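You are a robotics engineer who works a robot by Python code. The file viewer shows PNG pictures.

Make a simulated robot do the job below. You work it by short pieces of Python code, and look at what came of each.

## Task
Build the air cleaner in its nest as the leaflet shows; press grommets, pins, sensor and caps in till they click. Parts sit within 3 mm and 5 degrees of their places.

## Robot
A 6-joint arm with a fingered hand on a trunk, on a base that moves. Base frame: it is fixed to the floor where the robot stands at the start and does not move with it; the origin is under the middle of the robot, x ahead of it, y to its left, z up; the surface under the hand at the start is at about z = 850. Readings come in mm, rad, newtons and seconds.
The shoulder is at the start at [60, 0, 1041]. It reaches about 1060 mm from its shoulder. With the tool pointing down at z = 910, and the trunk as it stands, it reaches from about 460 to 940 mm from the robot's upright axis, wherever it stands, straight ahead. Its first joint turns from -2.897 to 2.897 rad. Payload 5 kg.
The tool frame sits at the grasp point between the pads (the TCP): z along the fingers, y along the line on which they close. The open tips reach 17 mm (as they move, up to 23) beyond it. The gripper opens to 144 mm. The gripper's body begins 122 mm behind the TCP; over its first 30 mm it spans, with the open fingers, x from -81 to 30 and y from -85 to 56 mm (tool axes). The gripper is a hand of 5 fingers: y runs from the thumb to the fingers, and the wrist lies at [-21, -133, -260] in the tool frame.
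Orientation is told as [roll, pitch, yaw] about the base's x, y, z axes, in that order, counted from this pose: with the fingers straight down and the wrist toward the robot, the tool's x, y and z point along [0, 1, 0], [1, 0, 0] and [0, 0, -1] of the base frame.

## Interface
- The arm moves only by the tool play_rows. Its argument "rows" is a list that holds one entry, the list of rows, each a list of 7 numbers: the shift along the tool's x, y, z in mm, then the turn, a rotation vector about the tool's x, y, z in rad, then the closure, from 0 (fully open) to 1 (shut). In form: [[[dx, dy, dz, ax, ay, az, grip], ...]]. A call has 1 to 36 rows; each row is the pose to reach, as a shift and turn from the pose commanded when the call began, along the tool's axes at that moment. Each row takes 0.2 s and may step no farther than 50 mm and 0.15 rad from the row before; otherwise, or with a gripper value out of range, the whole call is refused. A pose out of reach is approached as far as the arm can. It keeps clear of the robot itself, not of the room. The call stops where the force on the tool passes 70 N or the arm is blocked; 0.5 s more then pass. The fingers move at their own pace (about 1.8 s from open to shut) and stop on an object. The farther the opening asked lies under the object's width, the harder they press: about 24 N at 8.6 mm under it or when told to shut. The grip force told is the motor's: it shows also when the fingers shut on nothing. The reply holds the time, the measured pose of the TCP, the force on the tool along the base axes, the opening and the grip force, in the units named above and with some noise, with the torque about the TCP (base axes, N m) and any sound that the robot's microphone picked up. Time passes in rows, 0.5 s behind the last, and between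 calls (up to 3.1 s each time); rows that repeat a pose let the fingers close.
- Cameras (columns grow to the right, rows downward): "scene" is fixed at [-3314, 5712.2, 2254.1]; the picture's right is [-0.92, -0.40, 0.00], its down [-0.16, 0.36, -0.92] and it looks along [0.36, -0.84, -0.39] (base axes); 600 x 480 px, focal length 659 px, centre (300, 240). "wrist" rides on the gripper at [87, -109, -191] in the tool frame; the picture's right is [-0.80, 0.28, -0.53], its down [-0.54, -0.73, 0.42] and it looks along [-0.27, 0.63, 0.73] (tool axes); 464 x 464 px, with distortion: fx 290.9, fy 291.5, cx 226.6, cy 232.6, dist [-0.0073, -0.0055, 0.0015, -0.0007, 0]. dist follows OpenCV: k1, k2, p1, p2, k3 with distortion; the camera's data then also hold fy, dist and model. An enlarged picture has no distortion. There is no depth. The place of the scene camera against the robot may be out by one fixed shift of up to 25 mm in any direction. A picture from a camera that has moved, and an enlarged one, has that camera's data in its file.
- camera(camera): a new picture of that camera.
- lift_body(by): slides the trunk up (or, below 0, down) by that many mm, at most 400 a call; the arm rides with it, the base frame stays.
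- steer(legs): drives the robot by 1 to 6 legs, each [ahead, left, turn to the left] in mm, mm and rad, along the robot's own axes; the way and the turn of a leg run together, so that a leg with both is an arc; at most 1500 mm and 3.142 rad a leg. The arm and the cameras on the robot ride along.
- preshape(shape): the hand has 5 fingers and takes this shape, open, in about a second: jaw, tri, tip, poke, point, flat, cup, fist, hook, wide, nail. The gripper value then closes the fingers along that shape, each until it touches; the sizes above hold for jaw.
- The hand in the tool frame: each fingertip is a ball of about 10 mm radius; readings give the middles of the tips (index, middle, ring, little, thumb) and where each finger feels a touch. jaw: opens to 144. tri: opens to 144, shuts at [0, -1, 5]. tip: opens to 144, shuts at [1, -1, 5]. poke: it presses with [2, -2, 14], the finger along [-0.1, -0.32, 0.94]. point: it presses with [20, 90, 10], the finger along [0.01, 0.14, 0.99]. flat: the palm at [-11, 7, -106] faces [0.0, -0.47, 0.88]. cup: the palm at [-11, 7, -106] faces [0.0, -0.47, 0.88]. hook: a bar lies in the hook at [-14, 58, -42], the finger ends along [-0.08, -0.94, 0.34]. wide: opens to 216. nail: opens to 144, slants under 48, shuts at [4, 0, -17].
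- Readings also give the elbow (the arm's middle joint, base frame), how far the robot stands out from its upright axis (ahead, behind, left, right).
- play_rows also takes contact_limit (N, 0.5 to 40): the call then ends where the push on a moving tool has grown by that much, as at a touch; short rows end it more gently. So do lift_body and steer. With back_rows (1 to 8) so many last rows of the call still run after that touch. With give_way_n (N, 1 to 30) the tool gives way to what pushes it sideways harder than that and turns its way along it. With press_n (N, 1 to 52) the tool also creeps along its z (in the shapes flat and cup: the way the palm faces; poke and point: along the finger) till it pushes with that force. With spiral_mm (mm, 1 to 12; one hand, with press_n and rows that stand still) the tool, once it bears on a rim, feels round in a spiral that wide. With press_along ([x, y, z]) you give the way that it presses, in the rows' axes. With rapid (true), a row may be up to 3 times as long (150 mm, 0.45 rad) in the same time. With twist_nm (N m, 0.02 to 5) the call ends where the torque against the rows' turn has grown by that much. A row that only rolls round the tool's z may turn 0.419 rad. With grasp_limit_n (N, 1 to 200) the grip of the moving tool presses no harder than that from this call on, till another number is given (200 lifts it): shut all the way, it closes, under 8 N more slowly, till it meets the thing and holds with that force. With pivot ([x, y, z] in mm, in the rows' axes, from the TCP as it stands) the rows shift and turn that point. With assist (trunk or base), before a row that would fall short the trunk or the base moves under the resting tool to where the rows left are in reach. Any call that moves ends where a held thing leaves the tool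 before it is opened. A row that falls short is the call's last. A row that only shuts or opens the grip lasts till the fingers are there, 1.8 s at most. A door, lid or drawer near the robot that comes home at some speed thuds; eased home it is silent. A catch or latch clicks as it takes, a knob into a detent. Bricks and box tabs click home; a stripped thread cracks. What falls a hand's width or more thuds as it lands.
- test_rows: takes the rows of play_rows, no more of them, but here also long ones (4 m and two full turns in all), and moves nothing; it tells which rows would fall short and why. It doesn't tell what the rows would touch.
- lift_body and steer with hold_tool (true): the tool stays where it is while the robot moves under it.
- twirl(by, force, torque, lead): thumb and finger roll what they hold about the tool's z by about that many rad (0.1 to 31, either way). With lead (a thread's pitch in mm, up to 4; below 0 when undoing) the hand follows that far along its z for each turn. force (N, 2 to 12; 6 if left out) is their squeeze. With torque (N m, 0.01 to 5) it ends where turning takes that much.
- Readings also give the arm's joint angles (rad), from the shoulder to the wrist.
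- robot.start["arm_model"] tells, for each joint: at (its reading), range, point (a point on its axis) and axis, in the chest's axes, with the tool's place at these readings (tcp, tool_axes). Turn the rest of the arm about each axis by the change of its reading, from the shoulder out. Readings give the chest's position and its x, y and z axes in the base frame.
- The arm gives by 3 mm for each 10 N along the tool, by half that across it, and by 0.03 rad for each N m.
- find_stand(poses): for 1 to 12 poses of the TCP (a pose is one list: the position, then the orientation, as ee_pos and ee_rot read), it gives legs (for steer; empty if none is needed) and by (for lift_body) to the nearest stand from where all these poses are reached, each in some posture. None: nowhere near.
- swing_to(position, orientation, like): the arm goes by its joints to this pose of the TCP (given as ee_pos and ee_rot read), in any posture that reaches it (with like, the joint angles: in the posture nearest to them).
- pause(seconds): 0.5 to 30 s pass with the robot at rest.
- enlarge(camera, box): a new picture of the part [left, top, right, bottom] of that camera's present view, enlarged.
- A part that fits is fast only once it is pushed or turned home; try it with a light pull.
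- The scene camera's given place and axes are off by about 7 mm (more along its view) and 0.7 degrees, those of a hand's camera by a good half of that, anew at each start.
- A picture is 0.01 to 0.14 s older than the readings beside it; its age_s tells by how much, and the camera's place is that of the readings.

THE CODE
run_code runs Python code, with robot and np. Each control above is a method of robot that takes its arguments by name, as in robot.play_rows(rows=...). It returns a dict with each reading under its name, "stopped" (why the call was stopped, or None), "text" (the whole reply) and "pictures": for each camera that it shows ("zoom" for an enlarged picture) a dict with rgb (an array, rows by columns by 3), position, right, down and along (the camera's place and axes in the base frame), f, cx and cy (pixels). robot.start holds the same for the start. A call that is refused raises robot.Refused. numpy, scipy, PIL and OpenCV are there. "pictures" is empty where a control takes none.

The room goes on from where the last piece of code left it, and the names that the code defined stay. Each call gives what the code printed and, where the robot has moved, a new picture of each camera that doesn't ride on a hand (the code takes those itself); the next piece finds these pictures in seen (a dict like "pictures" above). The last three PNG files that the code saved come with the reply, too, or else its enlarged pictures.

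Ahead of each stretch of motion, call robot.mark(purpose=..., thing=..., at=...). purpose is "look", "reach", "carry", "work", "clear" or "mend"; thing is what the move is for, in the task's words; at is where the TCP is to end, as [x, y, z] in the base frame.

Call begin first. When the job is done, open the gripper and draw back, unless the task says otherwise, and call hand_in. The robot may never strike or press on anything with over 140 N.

Request:
begin()

```text
The code runs in /workdir/runs/start0.
time_s: 0.0
ee_pos: [350.6, -240.2, 1110.3]
ee_rot: [0.002, 0.001, 0.0]
wrist_force: [0.8, 0.2, -0.1]
ft_torque: [0.01, 0.04, -0.01]
width: 143.7
gripper_force: 0.1
shape: jaw
fingertips: [[9.7, 81.8, 5.0], [-15.3, 81.5, 5.9], [-39.0, 82.6, 0.5], [-60.6, 80.5, -25.9], [0.2, -83.2, 2.9]]
joint angles: [1.031, -0.417, 0.0, 2.107, 0.211, 1.368, -1.581]
elbow: [3.8, 91.5, 1381.6]
trunk travel left (down, up): [-450.0, 140.0]
robot x, y, heading: [2.4, -1.8, 0.003]
stands out: [457.0, 319.0, 319.0, 329.0]
chest position: [0.3, 0.4, 1040.6]
chest axes: [[1.0, 0.0, 0.0], [0.0, 1.0, 0.0], [0.0, 0.0, 1.0]]
at 0 s; pictures: scene
```

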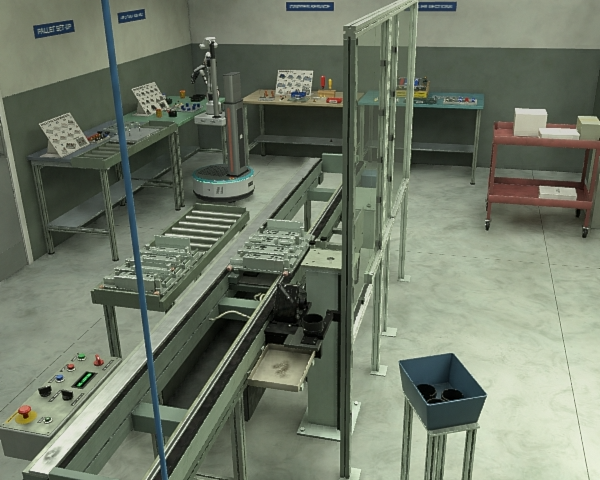

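```python
from PIL import Image
import json
print(robot.start.keys())
print(robot.start['arm_model'])
print(robot.start['text'])
def save(p,name,scale=1):
    im=Image.fromarray(np.array(p['rgb']).astype(np.uint8))
    if scale!=1: im=im.resize((int(im.width*scale),int(im.height*scale)),Image.LANCZOS)
    im.save(name)
r=robot.camera(camera='wrist'); w0=r['pictures']['wrist']; save(w0,'w0.png',2)
print({k:v for k,v in w0.items() if k!='rgb'})
r=robot.enlarge(camera='scene',box=[120,30,260,150]); z=r['pictures']['zoom']; save(z,'z0.png')
print({k:v for k,v in z.items() if k!='rgb'}, z['rgb'].shape)
```

```text
dict_keys(['stopped', 'text', 'time_s', 'ee_pos', 'ee_rot', 'wrist_force', 'ft_torque', 'width', 'gripper_force', 'shape', 'fingertips', 'joint angles', 'elbow', 'trunk travel left (down, up)', 'robot x, y, heading', 'stands out', 'chest position', 'chest axes', 'pictures', 'arm_model'])
{'at': [1.03114, -0.41696, 0.0, 2.10609, 0.21136, 1.36764, -1.58127], 'range': [[-2.86234, 2.86234], [-1.46608, 2.05949], [0.0, 0.0], [0.03491, 2.56563], [-2.86234, 2.86234], [-2.86234, 2.86234], [-3.00197, 3.00197]], 'point': [[60.0, 0.0, -171.4], [60.0, 0.0, 0.2], [37.9, 36.9, 97.3], [4.8, 92.2, 339.5], [74.1, -23.6, 362.9], [216.5, -261.3, 330.0], [258.6, -261.3, 274.0]], 'axis': [[0.0, 0.0, -1.0], [0.8579, 0.5138, 0.0], [0.0, 0.0, 0.0], [0.8579, 0.5138, 0.0], [0.5102, -0.8519, -0.118], [0.9926, -0.0095, 0.1214], [0.6016, -0.0004, -0.7988]], 'slides': [False, False, False, False, False, False, False], 'tcp': [349.7, -240.1, 69.7], 'tool_axes': [[0.0005, 1.0, -0.0001], [1.0, -0.0005, -0.0002], [-0.0002, -0.0001, -1.0]]}
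time_s: 0.0
ee_pos: [350.6, -240.2, 1110.3]
ee_rot: [0.002, 0.001, 0.0]
wrist_force: [0.8, 0.2, -0.1]
ft_torque: [0.01, 0.04, -0.01]
width: 143.7
gripper_force: 0.1
shape: jaw
fingertips: [[9.7, 81.8, 5.0], [-15.3, 81.5, 5.9], [-39.0, 82.6, 0.5], [-60.6, 80.5, -25.9], [0.2, -83.2, 2.9]]
joint angles: [1.031, -0.417, 0.0, 2.107, 0.211, 1.368, -1.581]
elbow: [3.8, 91.5, 1381.6]
trunk travel left (down, up): [-450.0, 140.0]
robot x, y, heading: [2.4, -1.8, 0.003]
stands out: [457.0, 319.0, 319.0, 329.0]
chest position: [0.3, 0.4, 1040.6]
chest axes: [[1.0, 0.0, 0.0], [0.0, 1.0, 0.0], [0.0, 0.0, 1.0]]
{'position': array([ 240.9, -152.5, 1302.6]), 'right': array([ 0.2843, -0.7957,  0.5348]), 'down': array([-0.7262, -0.5429, -0.4218]), 'along': array([ 0.626 , -0.2685, -0.7321]), 'f': 290.9, 'cx': 226.6, 'cy': 232.6, 'fy': 291.5, 'dist': array([-0.0073, -0.0055,  0.0015, -0.0007,  0.    ]), 'model': 'radial', 'age_s': 0.033}
{'position': array([-3314. ,  5712.2,  2254.1]), 'right': array([-0.9185, -0.3955,  0.    ]), 'down': array([-0.1559,  0.362 , -0.9191]), 'along': array([ 0.3635, -0.8441, -0.3941]), 'f': 2637.6, 'cx': 740.0, 'cy': 840.0, 'age_s': 0.081} (480, 600, 3)
at 0 s; pictures: w0.png, z0.png
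```

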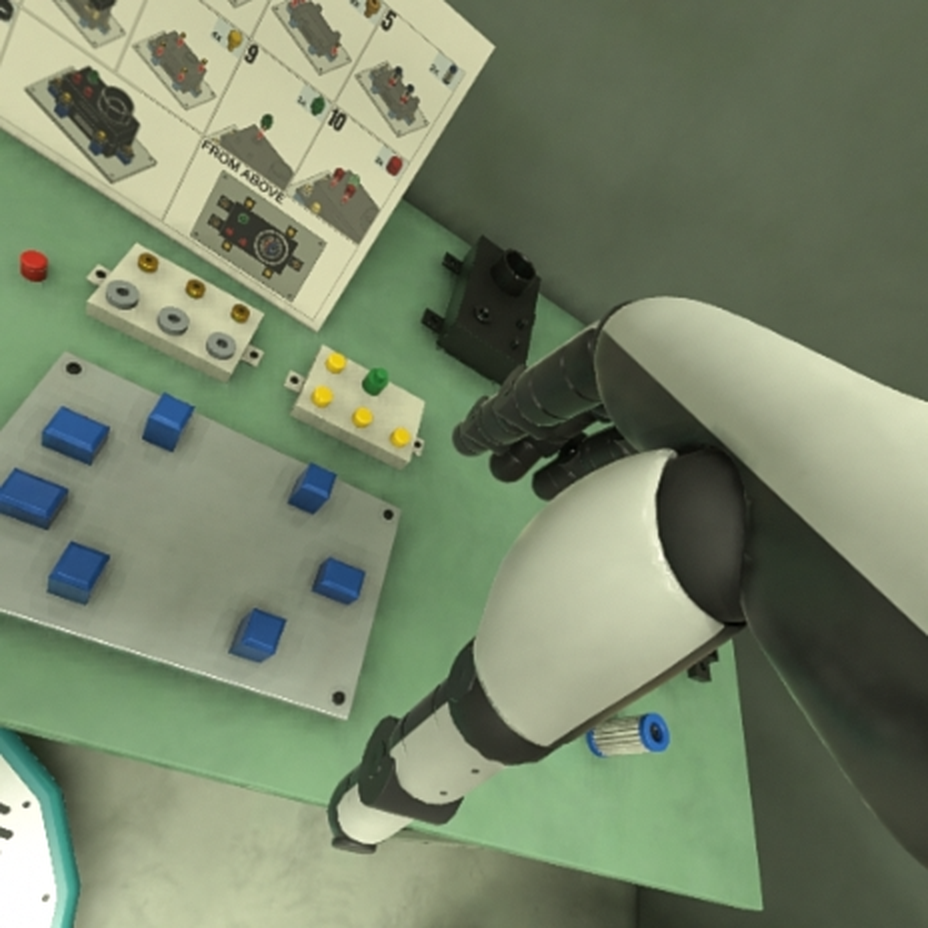

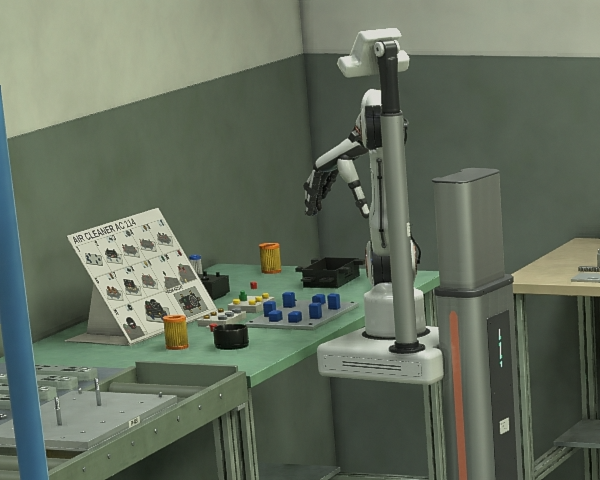

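```python
def zoom(cam,box,name,scale=1):
    r=robot.enlarge(camera=cam,box=list(box)); z=r['pictures']['zoom']; save(z,name,scale); return z
z1=zoom('scene',[125,70,185,120],'z1.png',2)
z2=zoom('scene',[155,75,215,125],'z2.png',2)
z3=zoom('wrist',[0,0,250,200],'z3.png',2)
print(z1['f'],z2['f'],z3['f'],z3['rgb'].shape)
```

```text
6330.2 6330.2 530.0 (464, 464, 3)
at 0 s; pictures: z1.png, z2.png, z3.png
```

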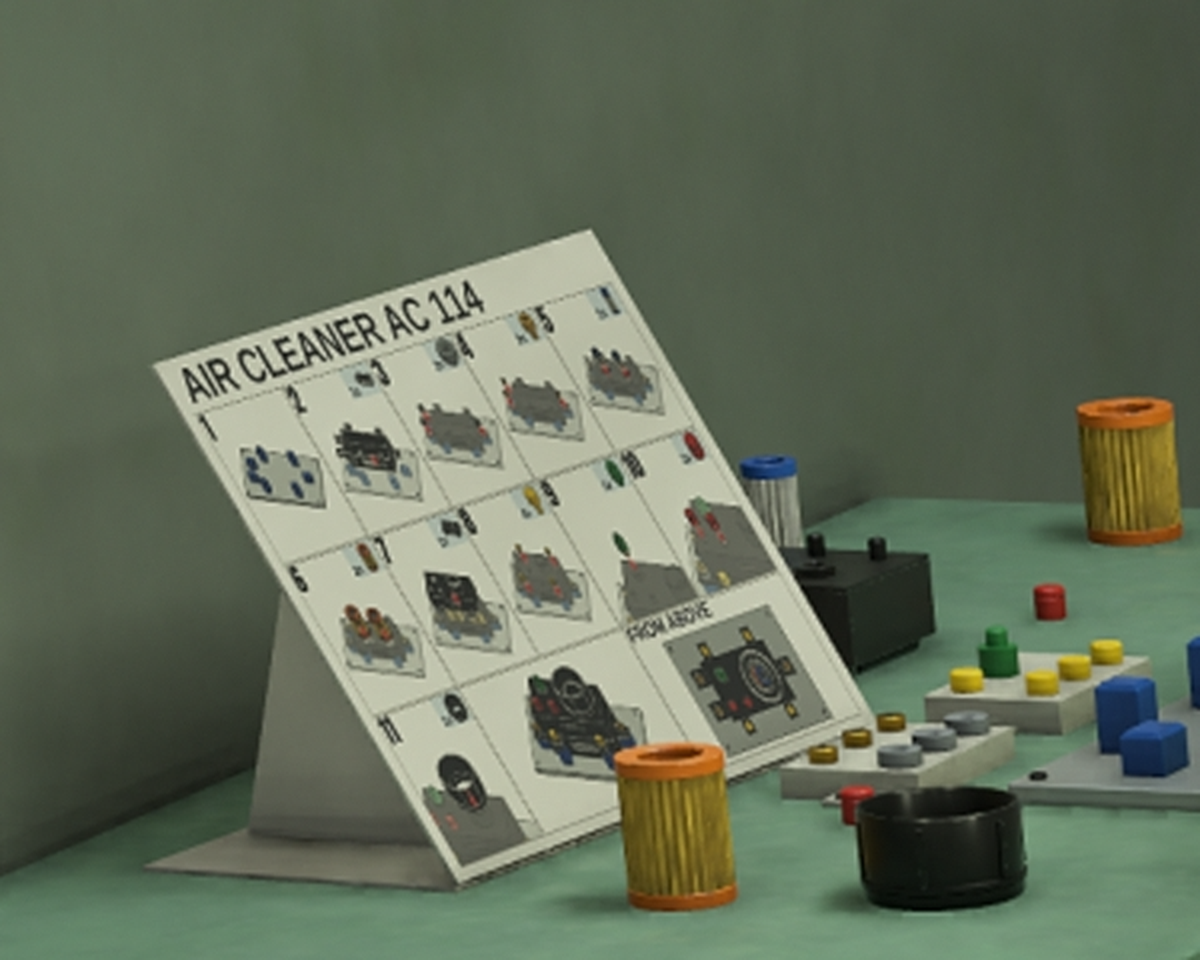

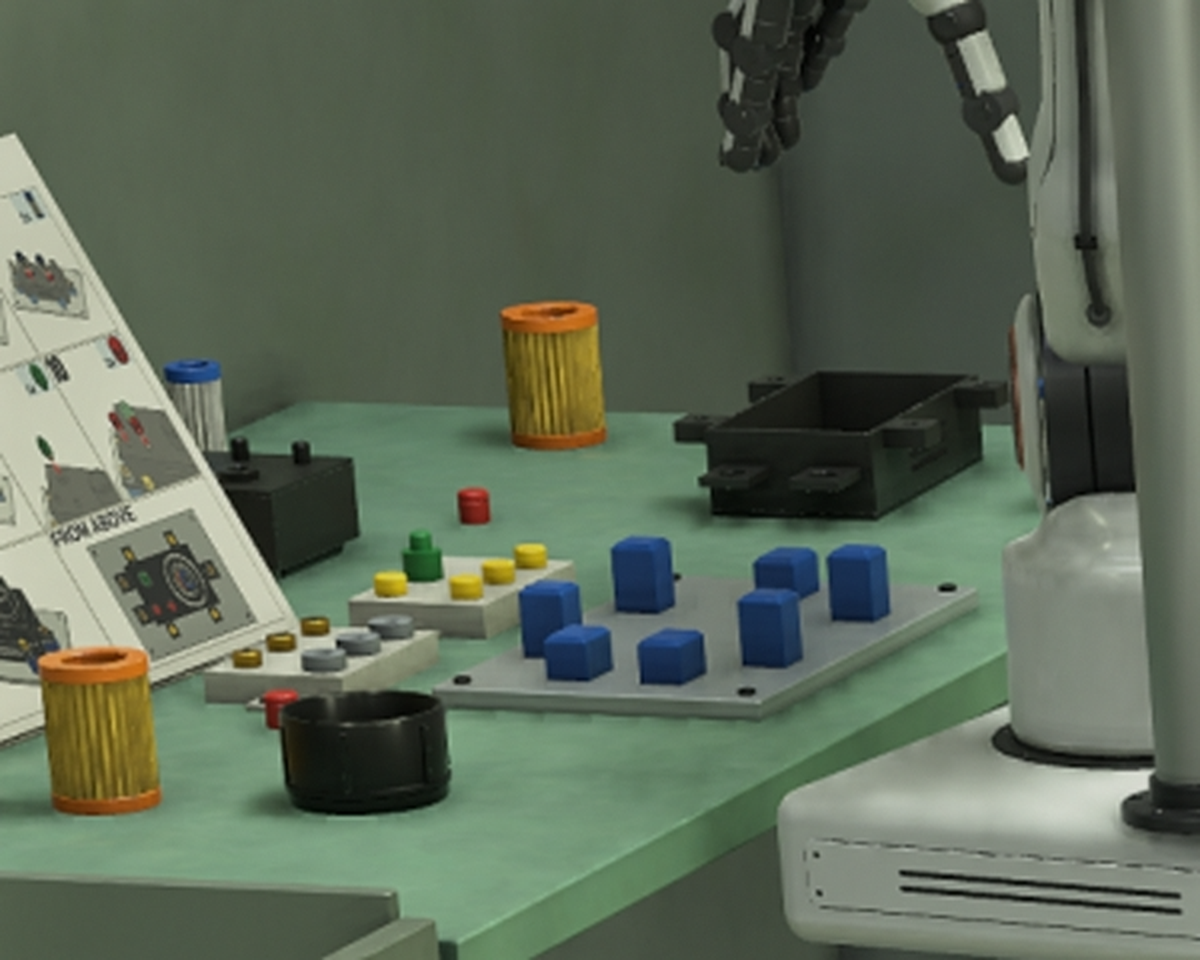

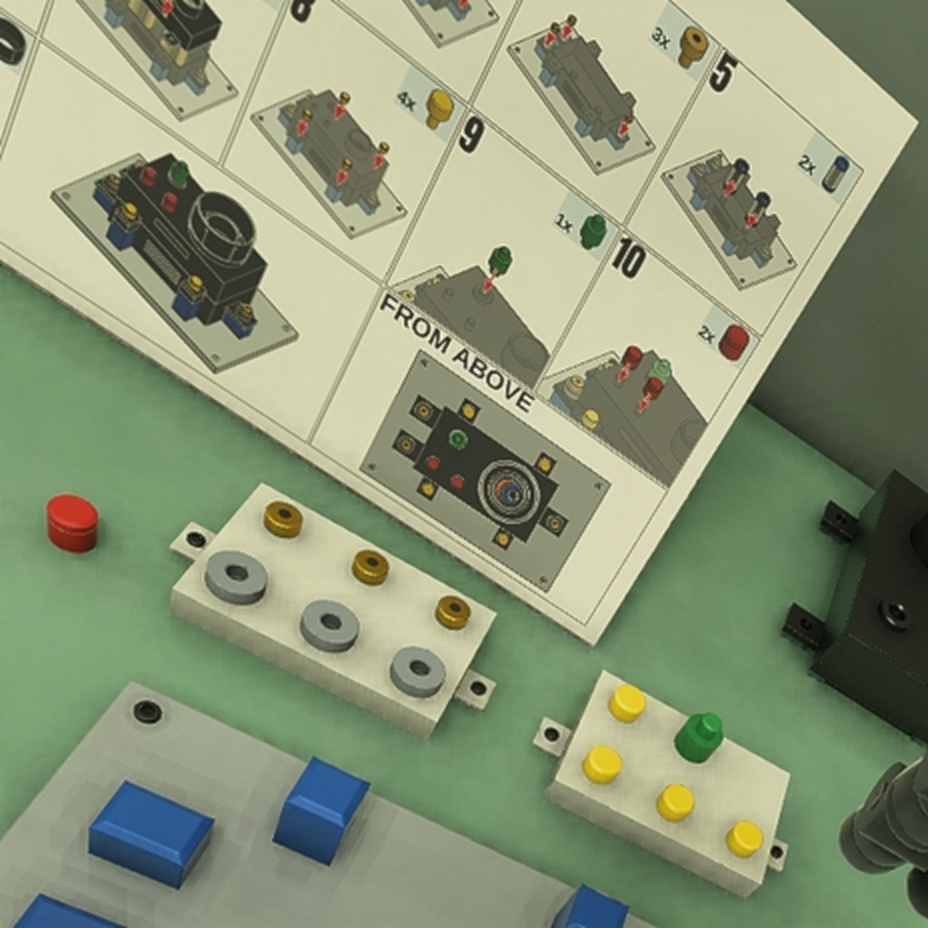

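```python
za=zoom('wrist',[90,85,170,165],'za.png',2)
zb=zoom('wrist',[5,25,90,110],'zb.png',2)
zc=zoom('wrist',[130,0,235,105],'zc.png',2)
```

```text
at 0 s; pictures: za.png, zb.png, zc.png
```

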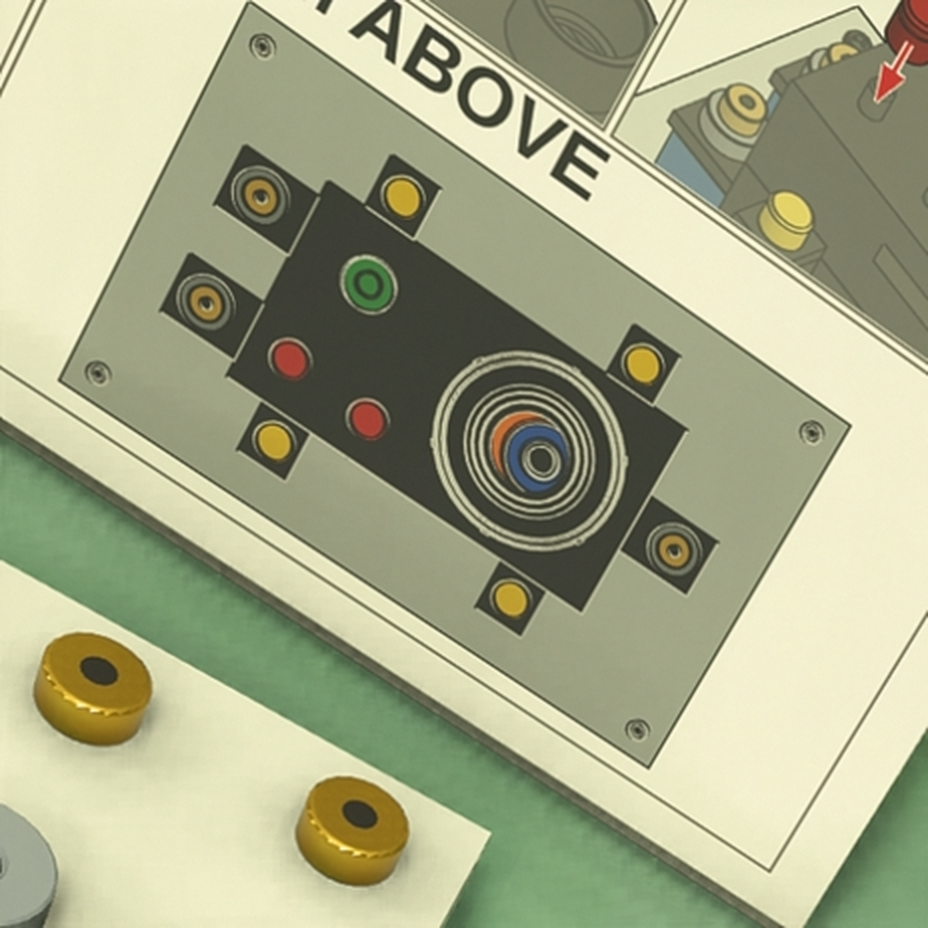

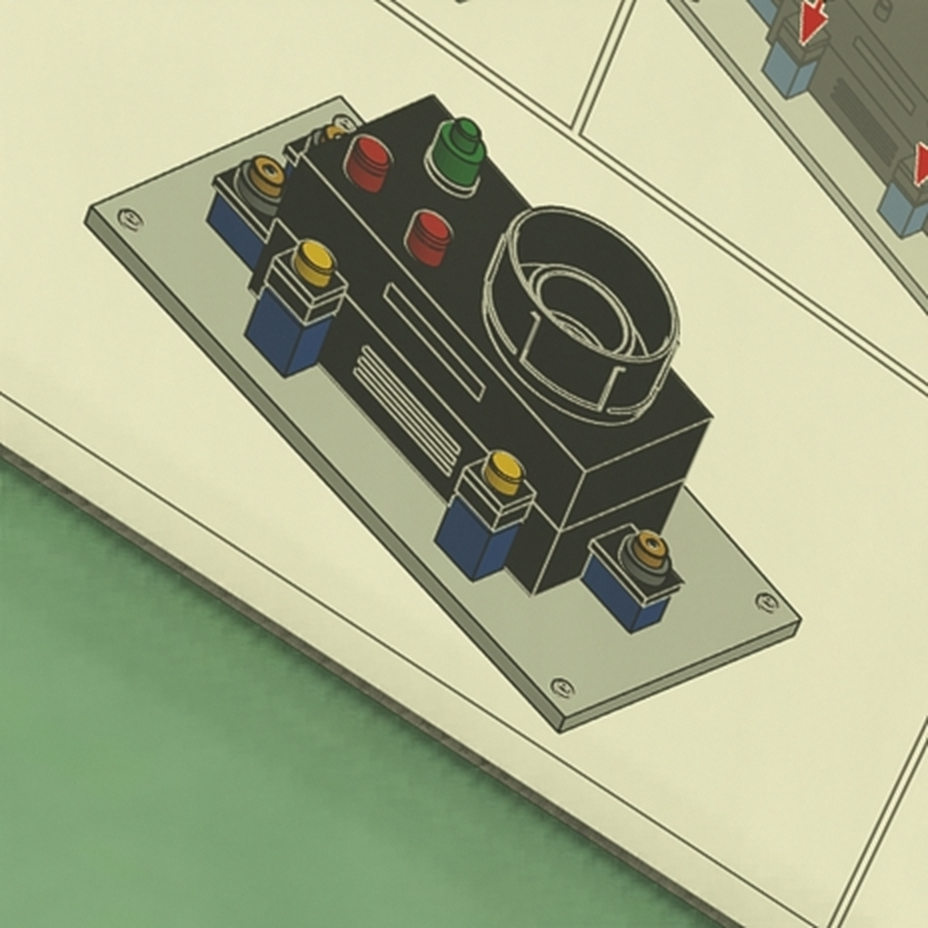

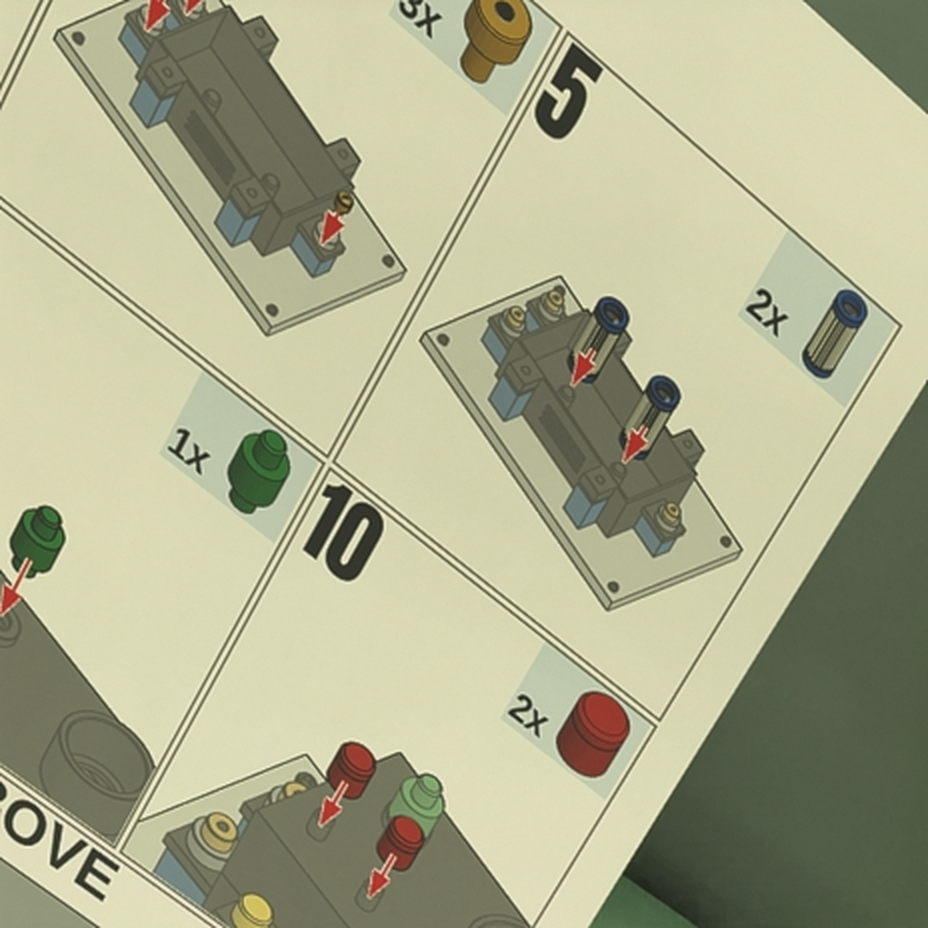

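```python
za=zoom('scene',[130,80,170,115],'za.png',2)
zb=zoom('scene',[160,82,210,115],'zb.png',2)
zc=zoom('wrist',[270,290,390,410],'zc.png',2)
print(za['f'],zb['f'],zc['f'])
```

```text
9043.1 7912.7 1113.3
at 0 s; pictures: za.png, zb.png, zc.png
```

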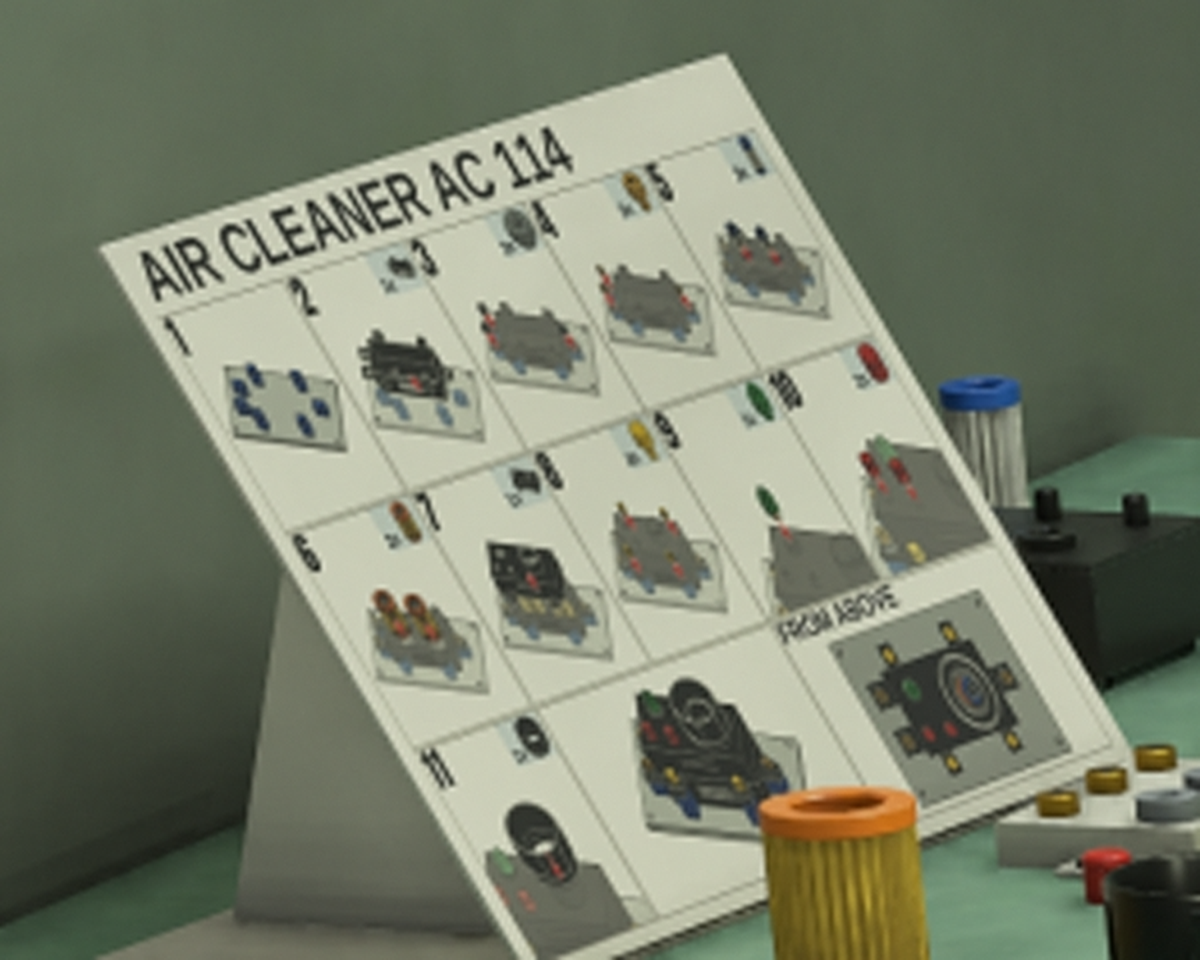

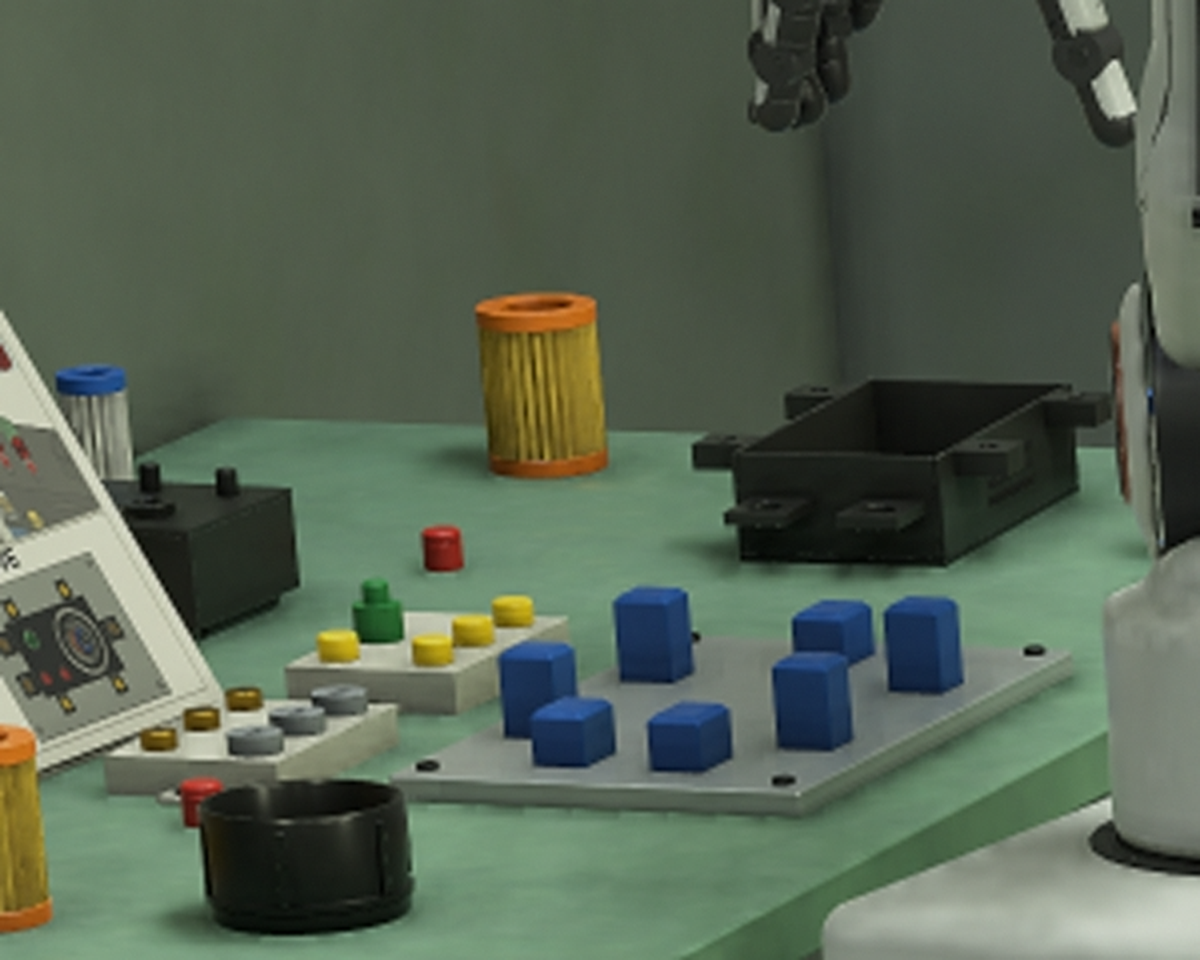

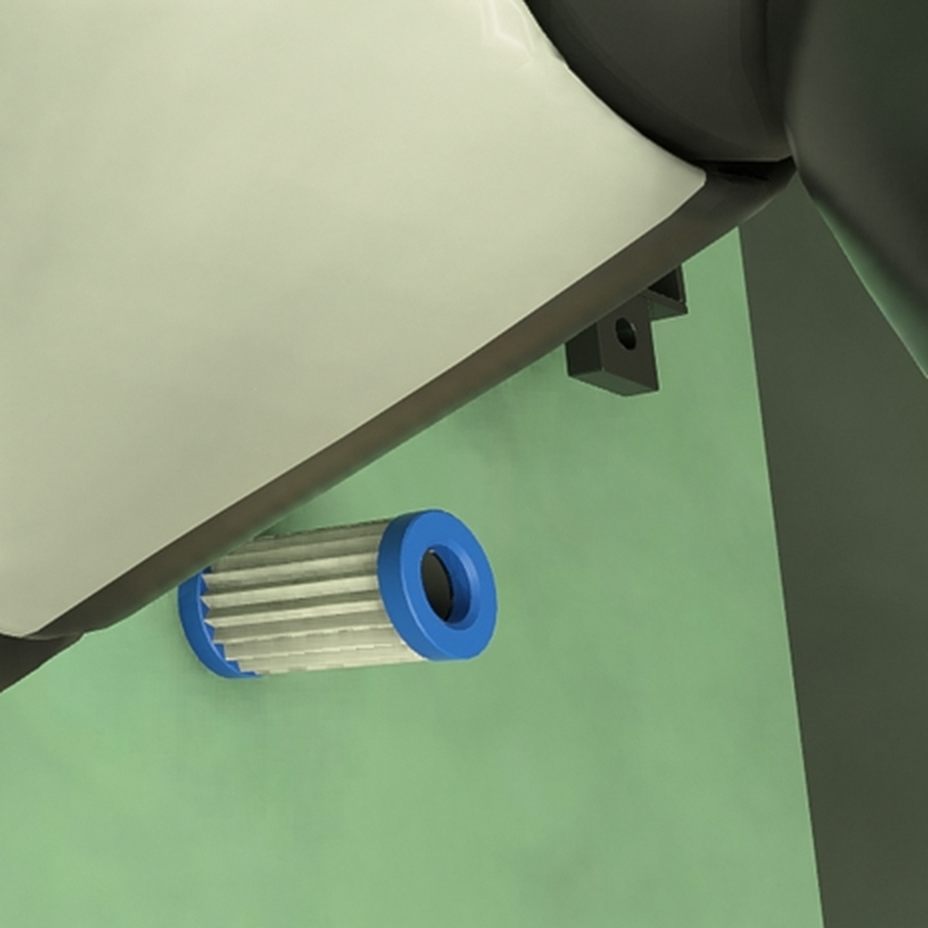

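```python
import cv2
from scipy.spatial.transform import Rotation as Rot
R0=np.array([[0,1,0],[1,0,0],[0,0,-1.]]).T
def rpy2R(rpy): return Rot.from_euler('xyz',rpy).as_matrix()@R0
def R2rpy(R): return Rot.from_matrix(R@R0.T).as_euler('xyz')
def camR(p): 
    M=np.array([p['right'],p['down'],p['along']],float).T
    u,s,vt=np.linalg.svd(M); return u@vt
def proj(p,X):
    X=np.atleast_2d(np.array(X,float)); c=(X-np.array(p['position']))@camR(p)
    x=c[:,0]/c[:,2]; y=c[:,1]/c[:,2]
    if 'dist' in p and p['dist'] is not None:
        k1,k2,p1,p2,k3=p['dist']; r2=x*x+y*y; k=1+k1*r2+k2*r2*r2+k3*r2**3
        x,y=x*k+2*p1*x*y+p2*(r2+2*x*x), y*k+p1*(r2+2*y*y)+2*p2*x*y
    return np.c_[p['f']*x+p['cx'],p.get('fy',p['f'])*y+p['cy']]
def ray(p,uv):
    u,v=uv; x=(u-p['cx'])/p['f']; y=(v-p['cy'])/p.get('fy',p['f'])
    if 'dist' in p and p['dist'] is not None:
        q=cv2.undistortPoints(np.array([[[x,y]]]),np.eye(3),np.array(p['dist'],float))[0,0]; x,y=q
    d=camR(p)@np.array([x,y,1]); return np.array(p['position'],float),d/np.linalg.norm(d)
def onz(p,uv,z):
    o,d=ray(p,uv); return o+d*(z-o[2])/d[2]
def tri(obs):
    A=np.zeros((3,3));b=np.zeros(3); rs=[]
    for p,uv in obs:
        o,d=ray(p,uv); M=np.eye(3)-np.outer(d,d); A+=M; b+=M@o; rs.append((o,M))
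    X=np.linalg.solve(A,b); return X,[round(float(np.linalg.norm(M@(X-o))),2) for o,M in rs]
def ortho(p,z,xr,yr,res=1.0,grid=50,name=None):
    xs=np.arange(xr[1],xr[0],-res); ys=np.arange(yr[1],yr[0],-res)
    XX,YY=np.meshgrid(xs,ys,indexing='ij')
    P=np.c_[XX.ravel(),YY.ravel(),np.full(XX.size,z)]
    uv=proj(p,P).reshape(*XX.shape,2).astype(np.float32)
    im=cv2.remap(np.array(p['rgb']).astype(np.uint8),uv[...,0],uv[...,1],cv2.INTER_CUBIC)
    if grid:
        ov=im.copy()
        for x in np.arange(np.ceil(xr[0]/grid)*grid,xr[1],grid):
            r=int(round((xr[1]-x)/res)); cv2.line(ov,(0,r),(im.shape[1],r),(255,0,255),1); cv2.putText(im,'%d'%x,(2,r-2),0,0.45,(255,255,255),1);cv2.putText(ov,'%d'%x,(2,r-2),0,0.45,(255,255,255),1)
        for y in np.arange(np.ceil(yr[0]/grid)*grid,yr[1],grid):
            c=int(round((yr[1]-y)/res)); cv2.line(ov,(c,0),(c,im.shape[0]),(255,0,255),1); cv2.putText(im,'%d'%y,(c+2,12),0,0.45,(255,255,255),1);cv2.putText(ov,'%d'%y,(c+2,12),0,0.45,(255,255,255),1)
        im=cv2.addWeighted(im,0.7,ov,0.3,0)
    if name: Image.fromarray(im).save(name)
    return im
ortho(w0,850,(100,1000),(-900,400),1.0,100,'o0.png')
sA=zoom('scene',[155,75,215,125],'sA.png',2)
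sB=zoom('scene',[125,70,185,120],'sB.png',2)
import os; os.utime('o0.png')
for nm,uv in dict(orangeR=(558,437),redR=(474,517),hous1=(711,516),hous2=(876,517),hous3=(983,463),orangeL=(106,800),ring=(367,790),redL=(282,723),cover1=(283,574),cover2=(358,540),plate1=(761,717),plate2=(979,603)).items():
    print(nm,onz(sA,np.array(uv)/2,850).round())
```

```text
orangeR [ 703. -395.  850.]
redR [ 623. -185.  850.]
hous1 [ 505. -239.  850.]
hous2 [ 420. -272.  850.]
hous3 [ 443. -426.  850.]
orangeL [406. 484. 850.]
ring [298. 413. 850.]
redL [425. 299. 850.]
cover1 [633. -14. 850.]
cover2 [ 647. -107.  850.]
plate1 [207. 190. 850.]
plate2 [250. -98. 850.]
at 0 s; pictures: sA.png, o0.png, sB.png
```

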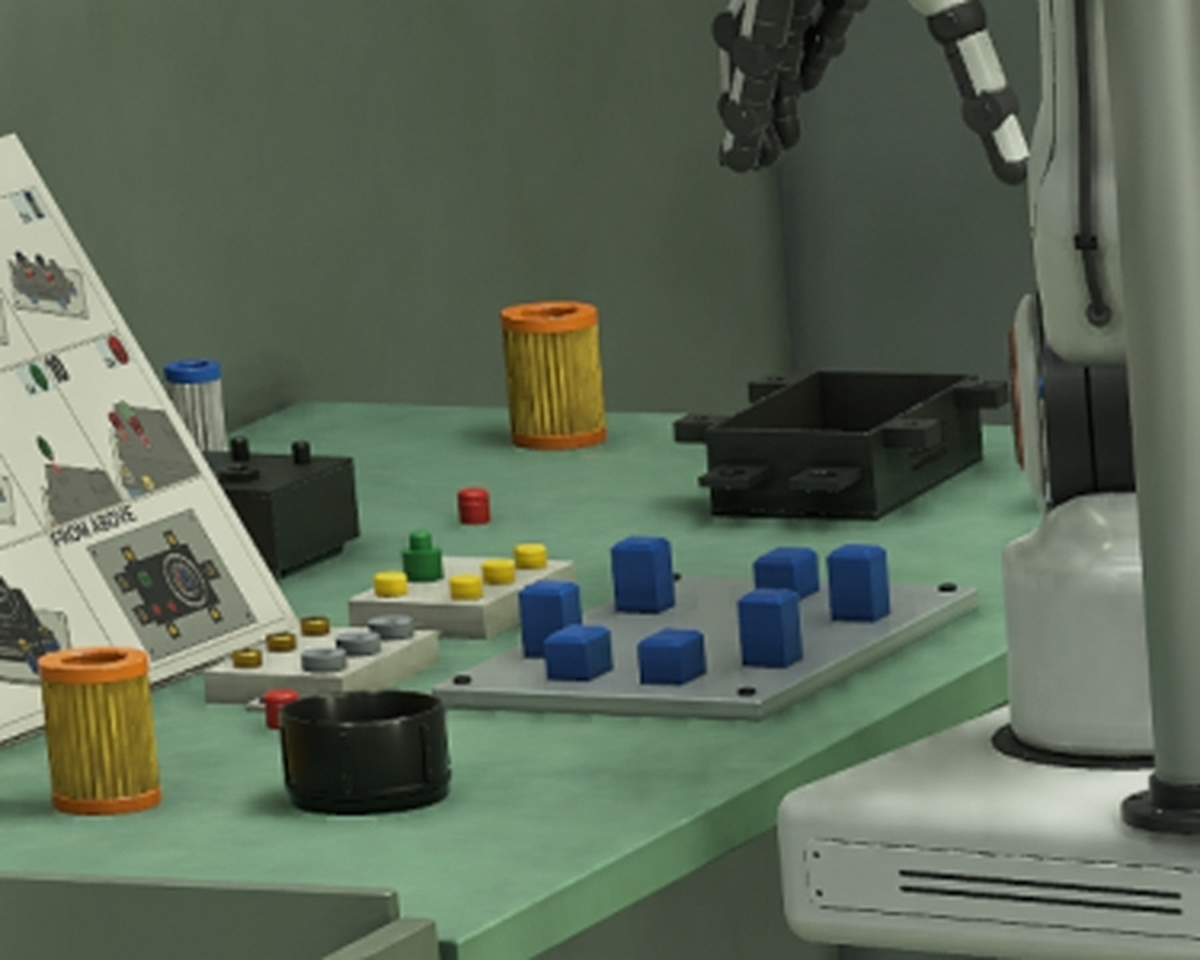

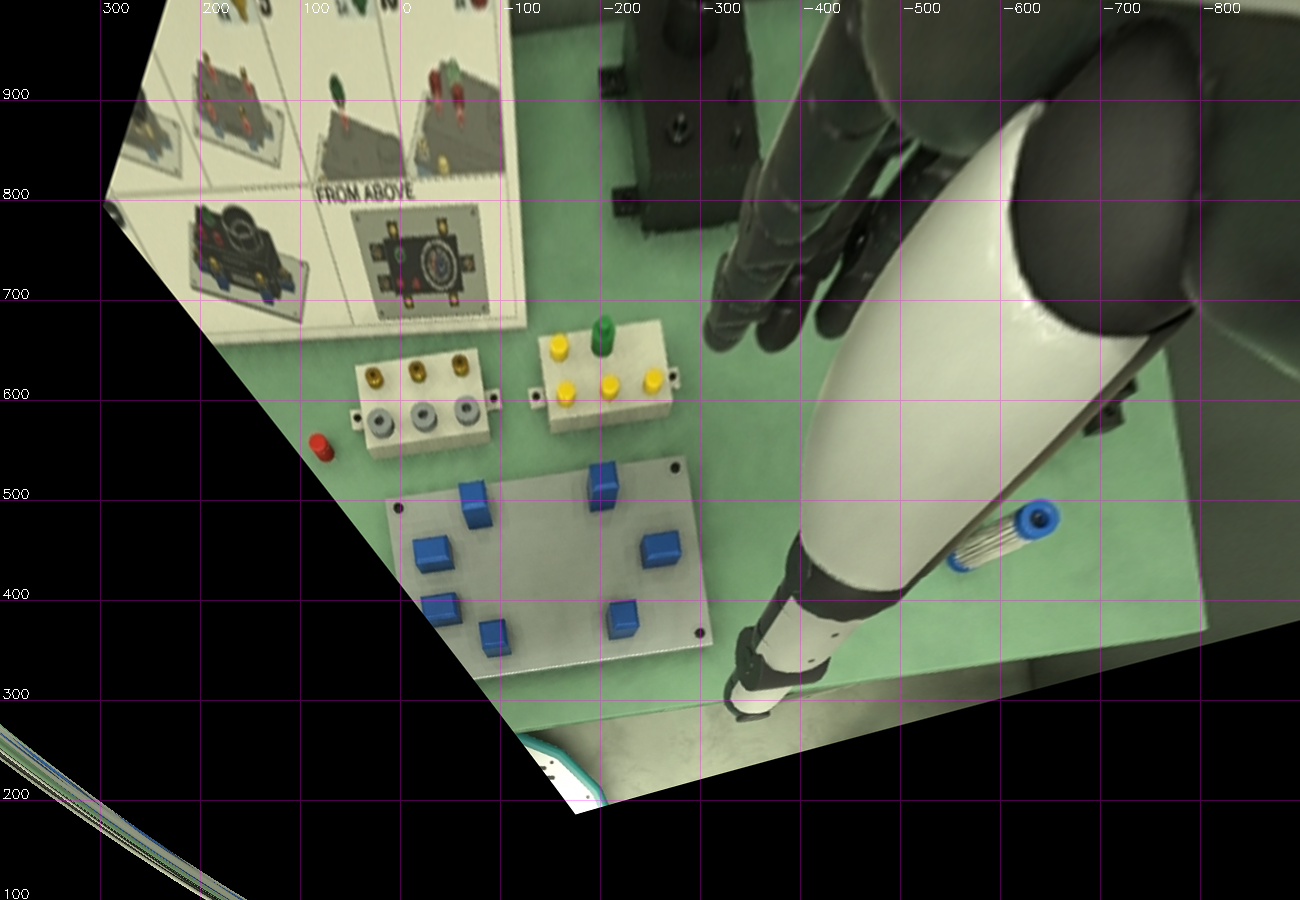

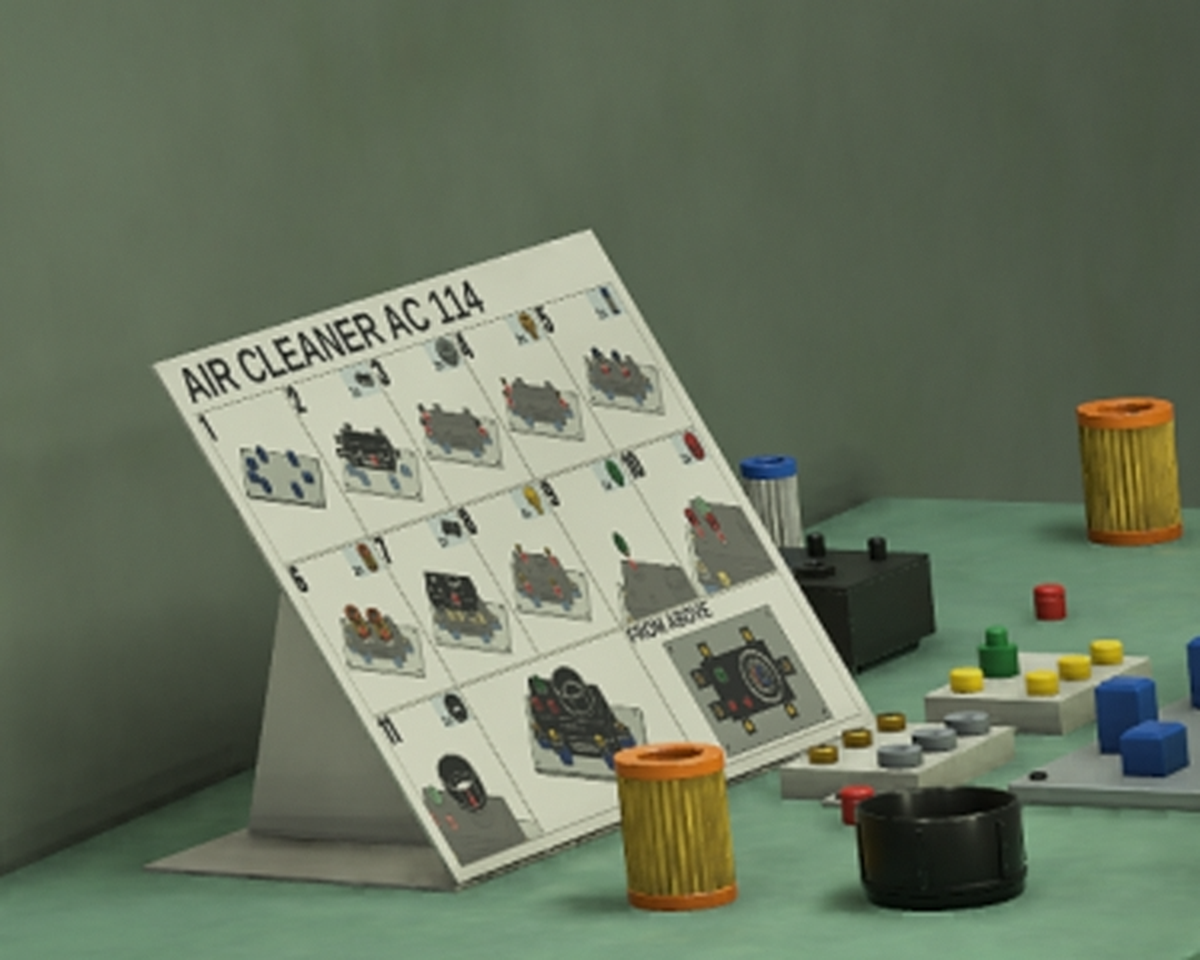

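```python
import time
for i in range(3):
    t=time.time(); r=robot.camera(camera='wrist'); p=r['pictures']['wrist']
    print(round(time.time()-t,2),list(r.keys()),p['position'],p['along'],r['text'])
for box in ([0,0,116,116],[116,116,232,232],[348,348,464,464],[200,260,277,337]):
    t=time.time(); r=robot.enlarge(camera='wrist',box=box); p=r['pictures']['zoom']
    print(round(time.time()-t,2),{k:v for k,v in p.items() if k!='rgb'})
print(os.listdir('.'))
print([m for m in dir(robot) if not m.startswith('_')])
```

```text
1.2 ['stopped', 'text', 'taken', 'pictures'] [ 240.9 -152.5 1302.6] [ 0.626  -0.2685 -0.7321] taken
0.86 ['stopped', 'text', 'taken', 'pictures'] [ 240.9 -152.5 1302.6] [ 0.626  -0.2685 -0.7321] taken
0.42 ['stopped', 'text', 'taken', 'pictures'] [ 240.9 -152.5 1302.6] [ 0.626  -0.2685 -0.7321] taken
0.55 {'position': array([ 240.9, -152.5, 1302.6]), 'right': array([ 0.2843, -0.7957,  0.5348]), 'down': array([-0.7262, -0.5429, -0.4218]), 'along': array([ 0.626 , -0.2685, -0.7321]), 'f': 1119.5, 'cx': 889.7, 'cy': 913.9, 'age_s': 0.033}
0.59 {'position': array([ 240.9, -152.5, 1302.6]), 'right': array([ 0.2843, -0.7957,  0.5348]), 'down': array([-0.7262, -0.5429, -0.4218]), 'along': array([ 0.626 , -0.2685, -0.7321]), 'f': 1160.3, 'cx': 442.2, 'cy': 466.2, 'age_s': 0.033}
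0.52 {'position': array([ 240.9, -152.5, 1302.6]), 'right': array([ 0.2843, -0.7957,  0.5348]), 'down': array([-0.7262, -0.5429, -0.4218]), 'along': array([ 0.626 , -0.2685, -0.7321]), 'f': 1121.1, 'cx': -469.3, 'cy': -442.5, 'age_s': 0.033}
0.57 {'position': array([ 240.9, -152.5, 1302.6]), 'right': array([ 0.2843, -0.7957,  0.5348]), 'down': array([-0.7262, -0.5429, -0.4218]), 'along': array([ 0.626 , -0.2685, -0.7321]), 'f': 1751.4, 'cx': 160.2, 'cy': -163.9, 'age_s': 0.033}
['za.png', 'now.json', '.link', 'sA.png', '.new', '.mark', 'o0.png', 'sB.png', 'z0.png', '.shown', 'z3.png', 'z1.png', 'printed.txt', 'w0.png', 'pics', 'z2.png', 'zc.png', 'zb.png']
['Refused', 'start']
at 0 s; pictures: 019_zoom.png, 020_zoom.png, 021_zoom.png
```

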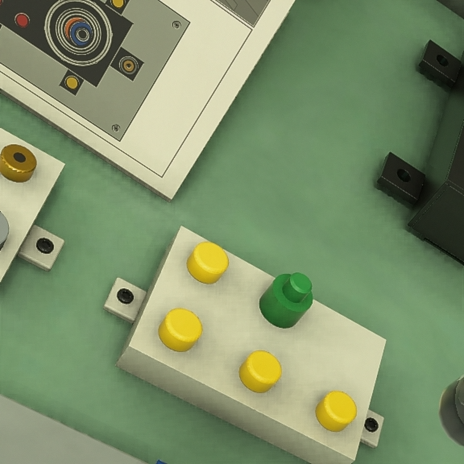

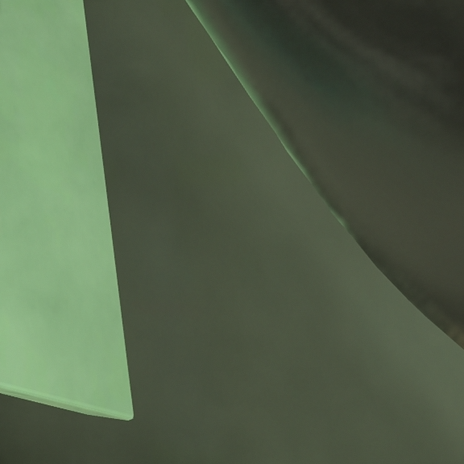

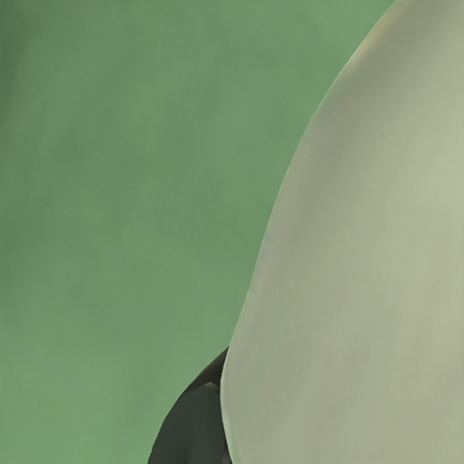

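```python
def survey(box=(0,0,464,464),zf=4.0):
    # fine pinhole mosaic of the wrist camera's present view; pixel i spans [i,i+1]
    l,t,r_,b=box; s=464/zf
    nx=max(1,int(np.ceil((r_-l-s)/(s-6)-1e-9))+1); ny=max(1,int(np.ceil((b-t-s)/(s-6)-1e-9))+1)
    F=290.9*zf; CX=(226.6-l)*zf; CY=(232.6-t)*zf
    W=int((r_-l)*zf);H=int((b-t)*zf)
    acc=np.zeros((H,W,3),np.float32); ws=np.zeros((H,W),np.float32)
    wt=np.minimum(np.arange(464)+1,464-np.arange(464)).clip(0,20).astype(np.float32); wt=np.outer(wt,wt)
    for y in np.linspace(t,max(t,b-s),ny):
        for x in np.linspace(l,max(l,r_-s),nx):
            p=robot.enlarge(camera='wrist',box=[round(float(x)),round(float(y)),min(464,round(float(x+s))),min(464,round(float(y+s)))])['pictures']['zoom']
            k=F/p['f']; M=np.array([[k,0,CX-0.5-k*(p['cx']-0.5)],[0,k,CY-0.5-k*(p['cy']-0.5)]])
            w=cv2.warpAffine(wt,M,(W,H)); im=cv2.warpAffine(np.array(p['rgb'],np.float32),M,(W,H),flags=cv2.INTER_CUBIC,borderMode=cv2.BORDER_REPLICATE)
            acc+=im*w[...,None]; ws+=w
    out={k:p[k] for k in ('position','right','down','along')}
    out.update(rgb=(acc/np.maximum(ws,1e-6)[...,None]).clip(0,255).astype(np.uint8),f=F,cx=CX,cy=CY)
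    return out
V={}
V[0]=survey(); V[0]['ee']=(np.array(robot.start['ee_pos']),np.array(robot.start['ee_rot']))
save(V[0],'v0.png',0.7)
s3=zoom('scene',[120,90,270,210],'s3.png',2)
```

```text
at 0 s; pictures: v0.png, s3.png
```

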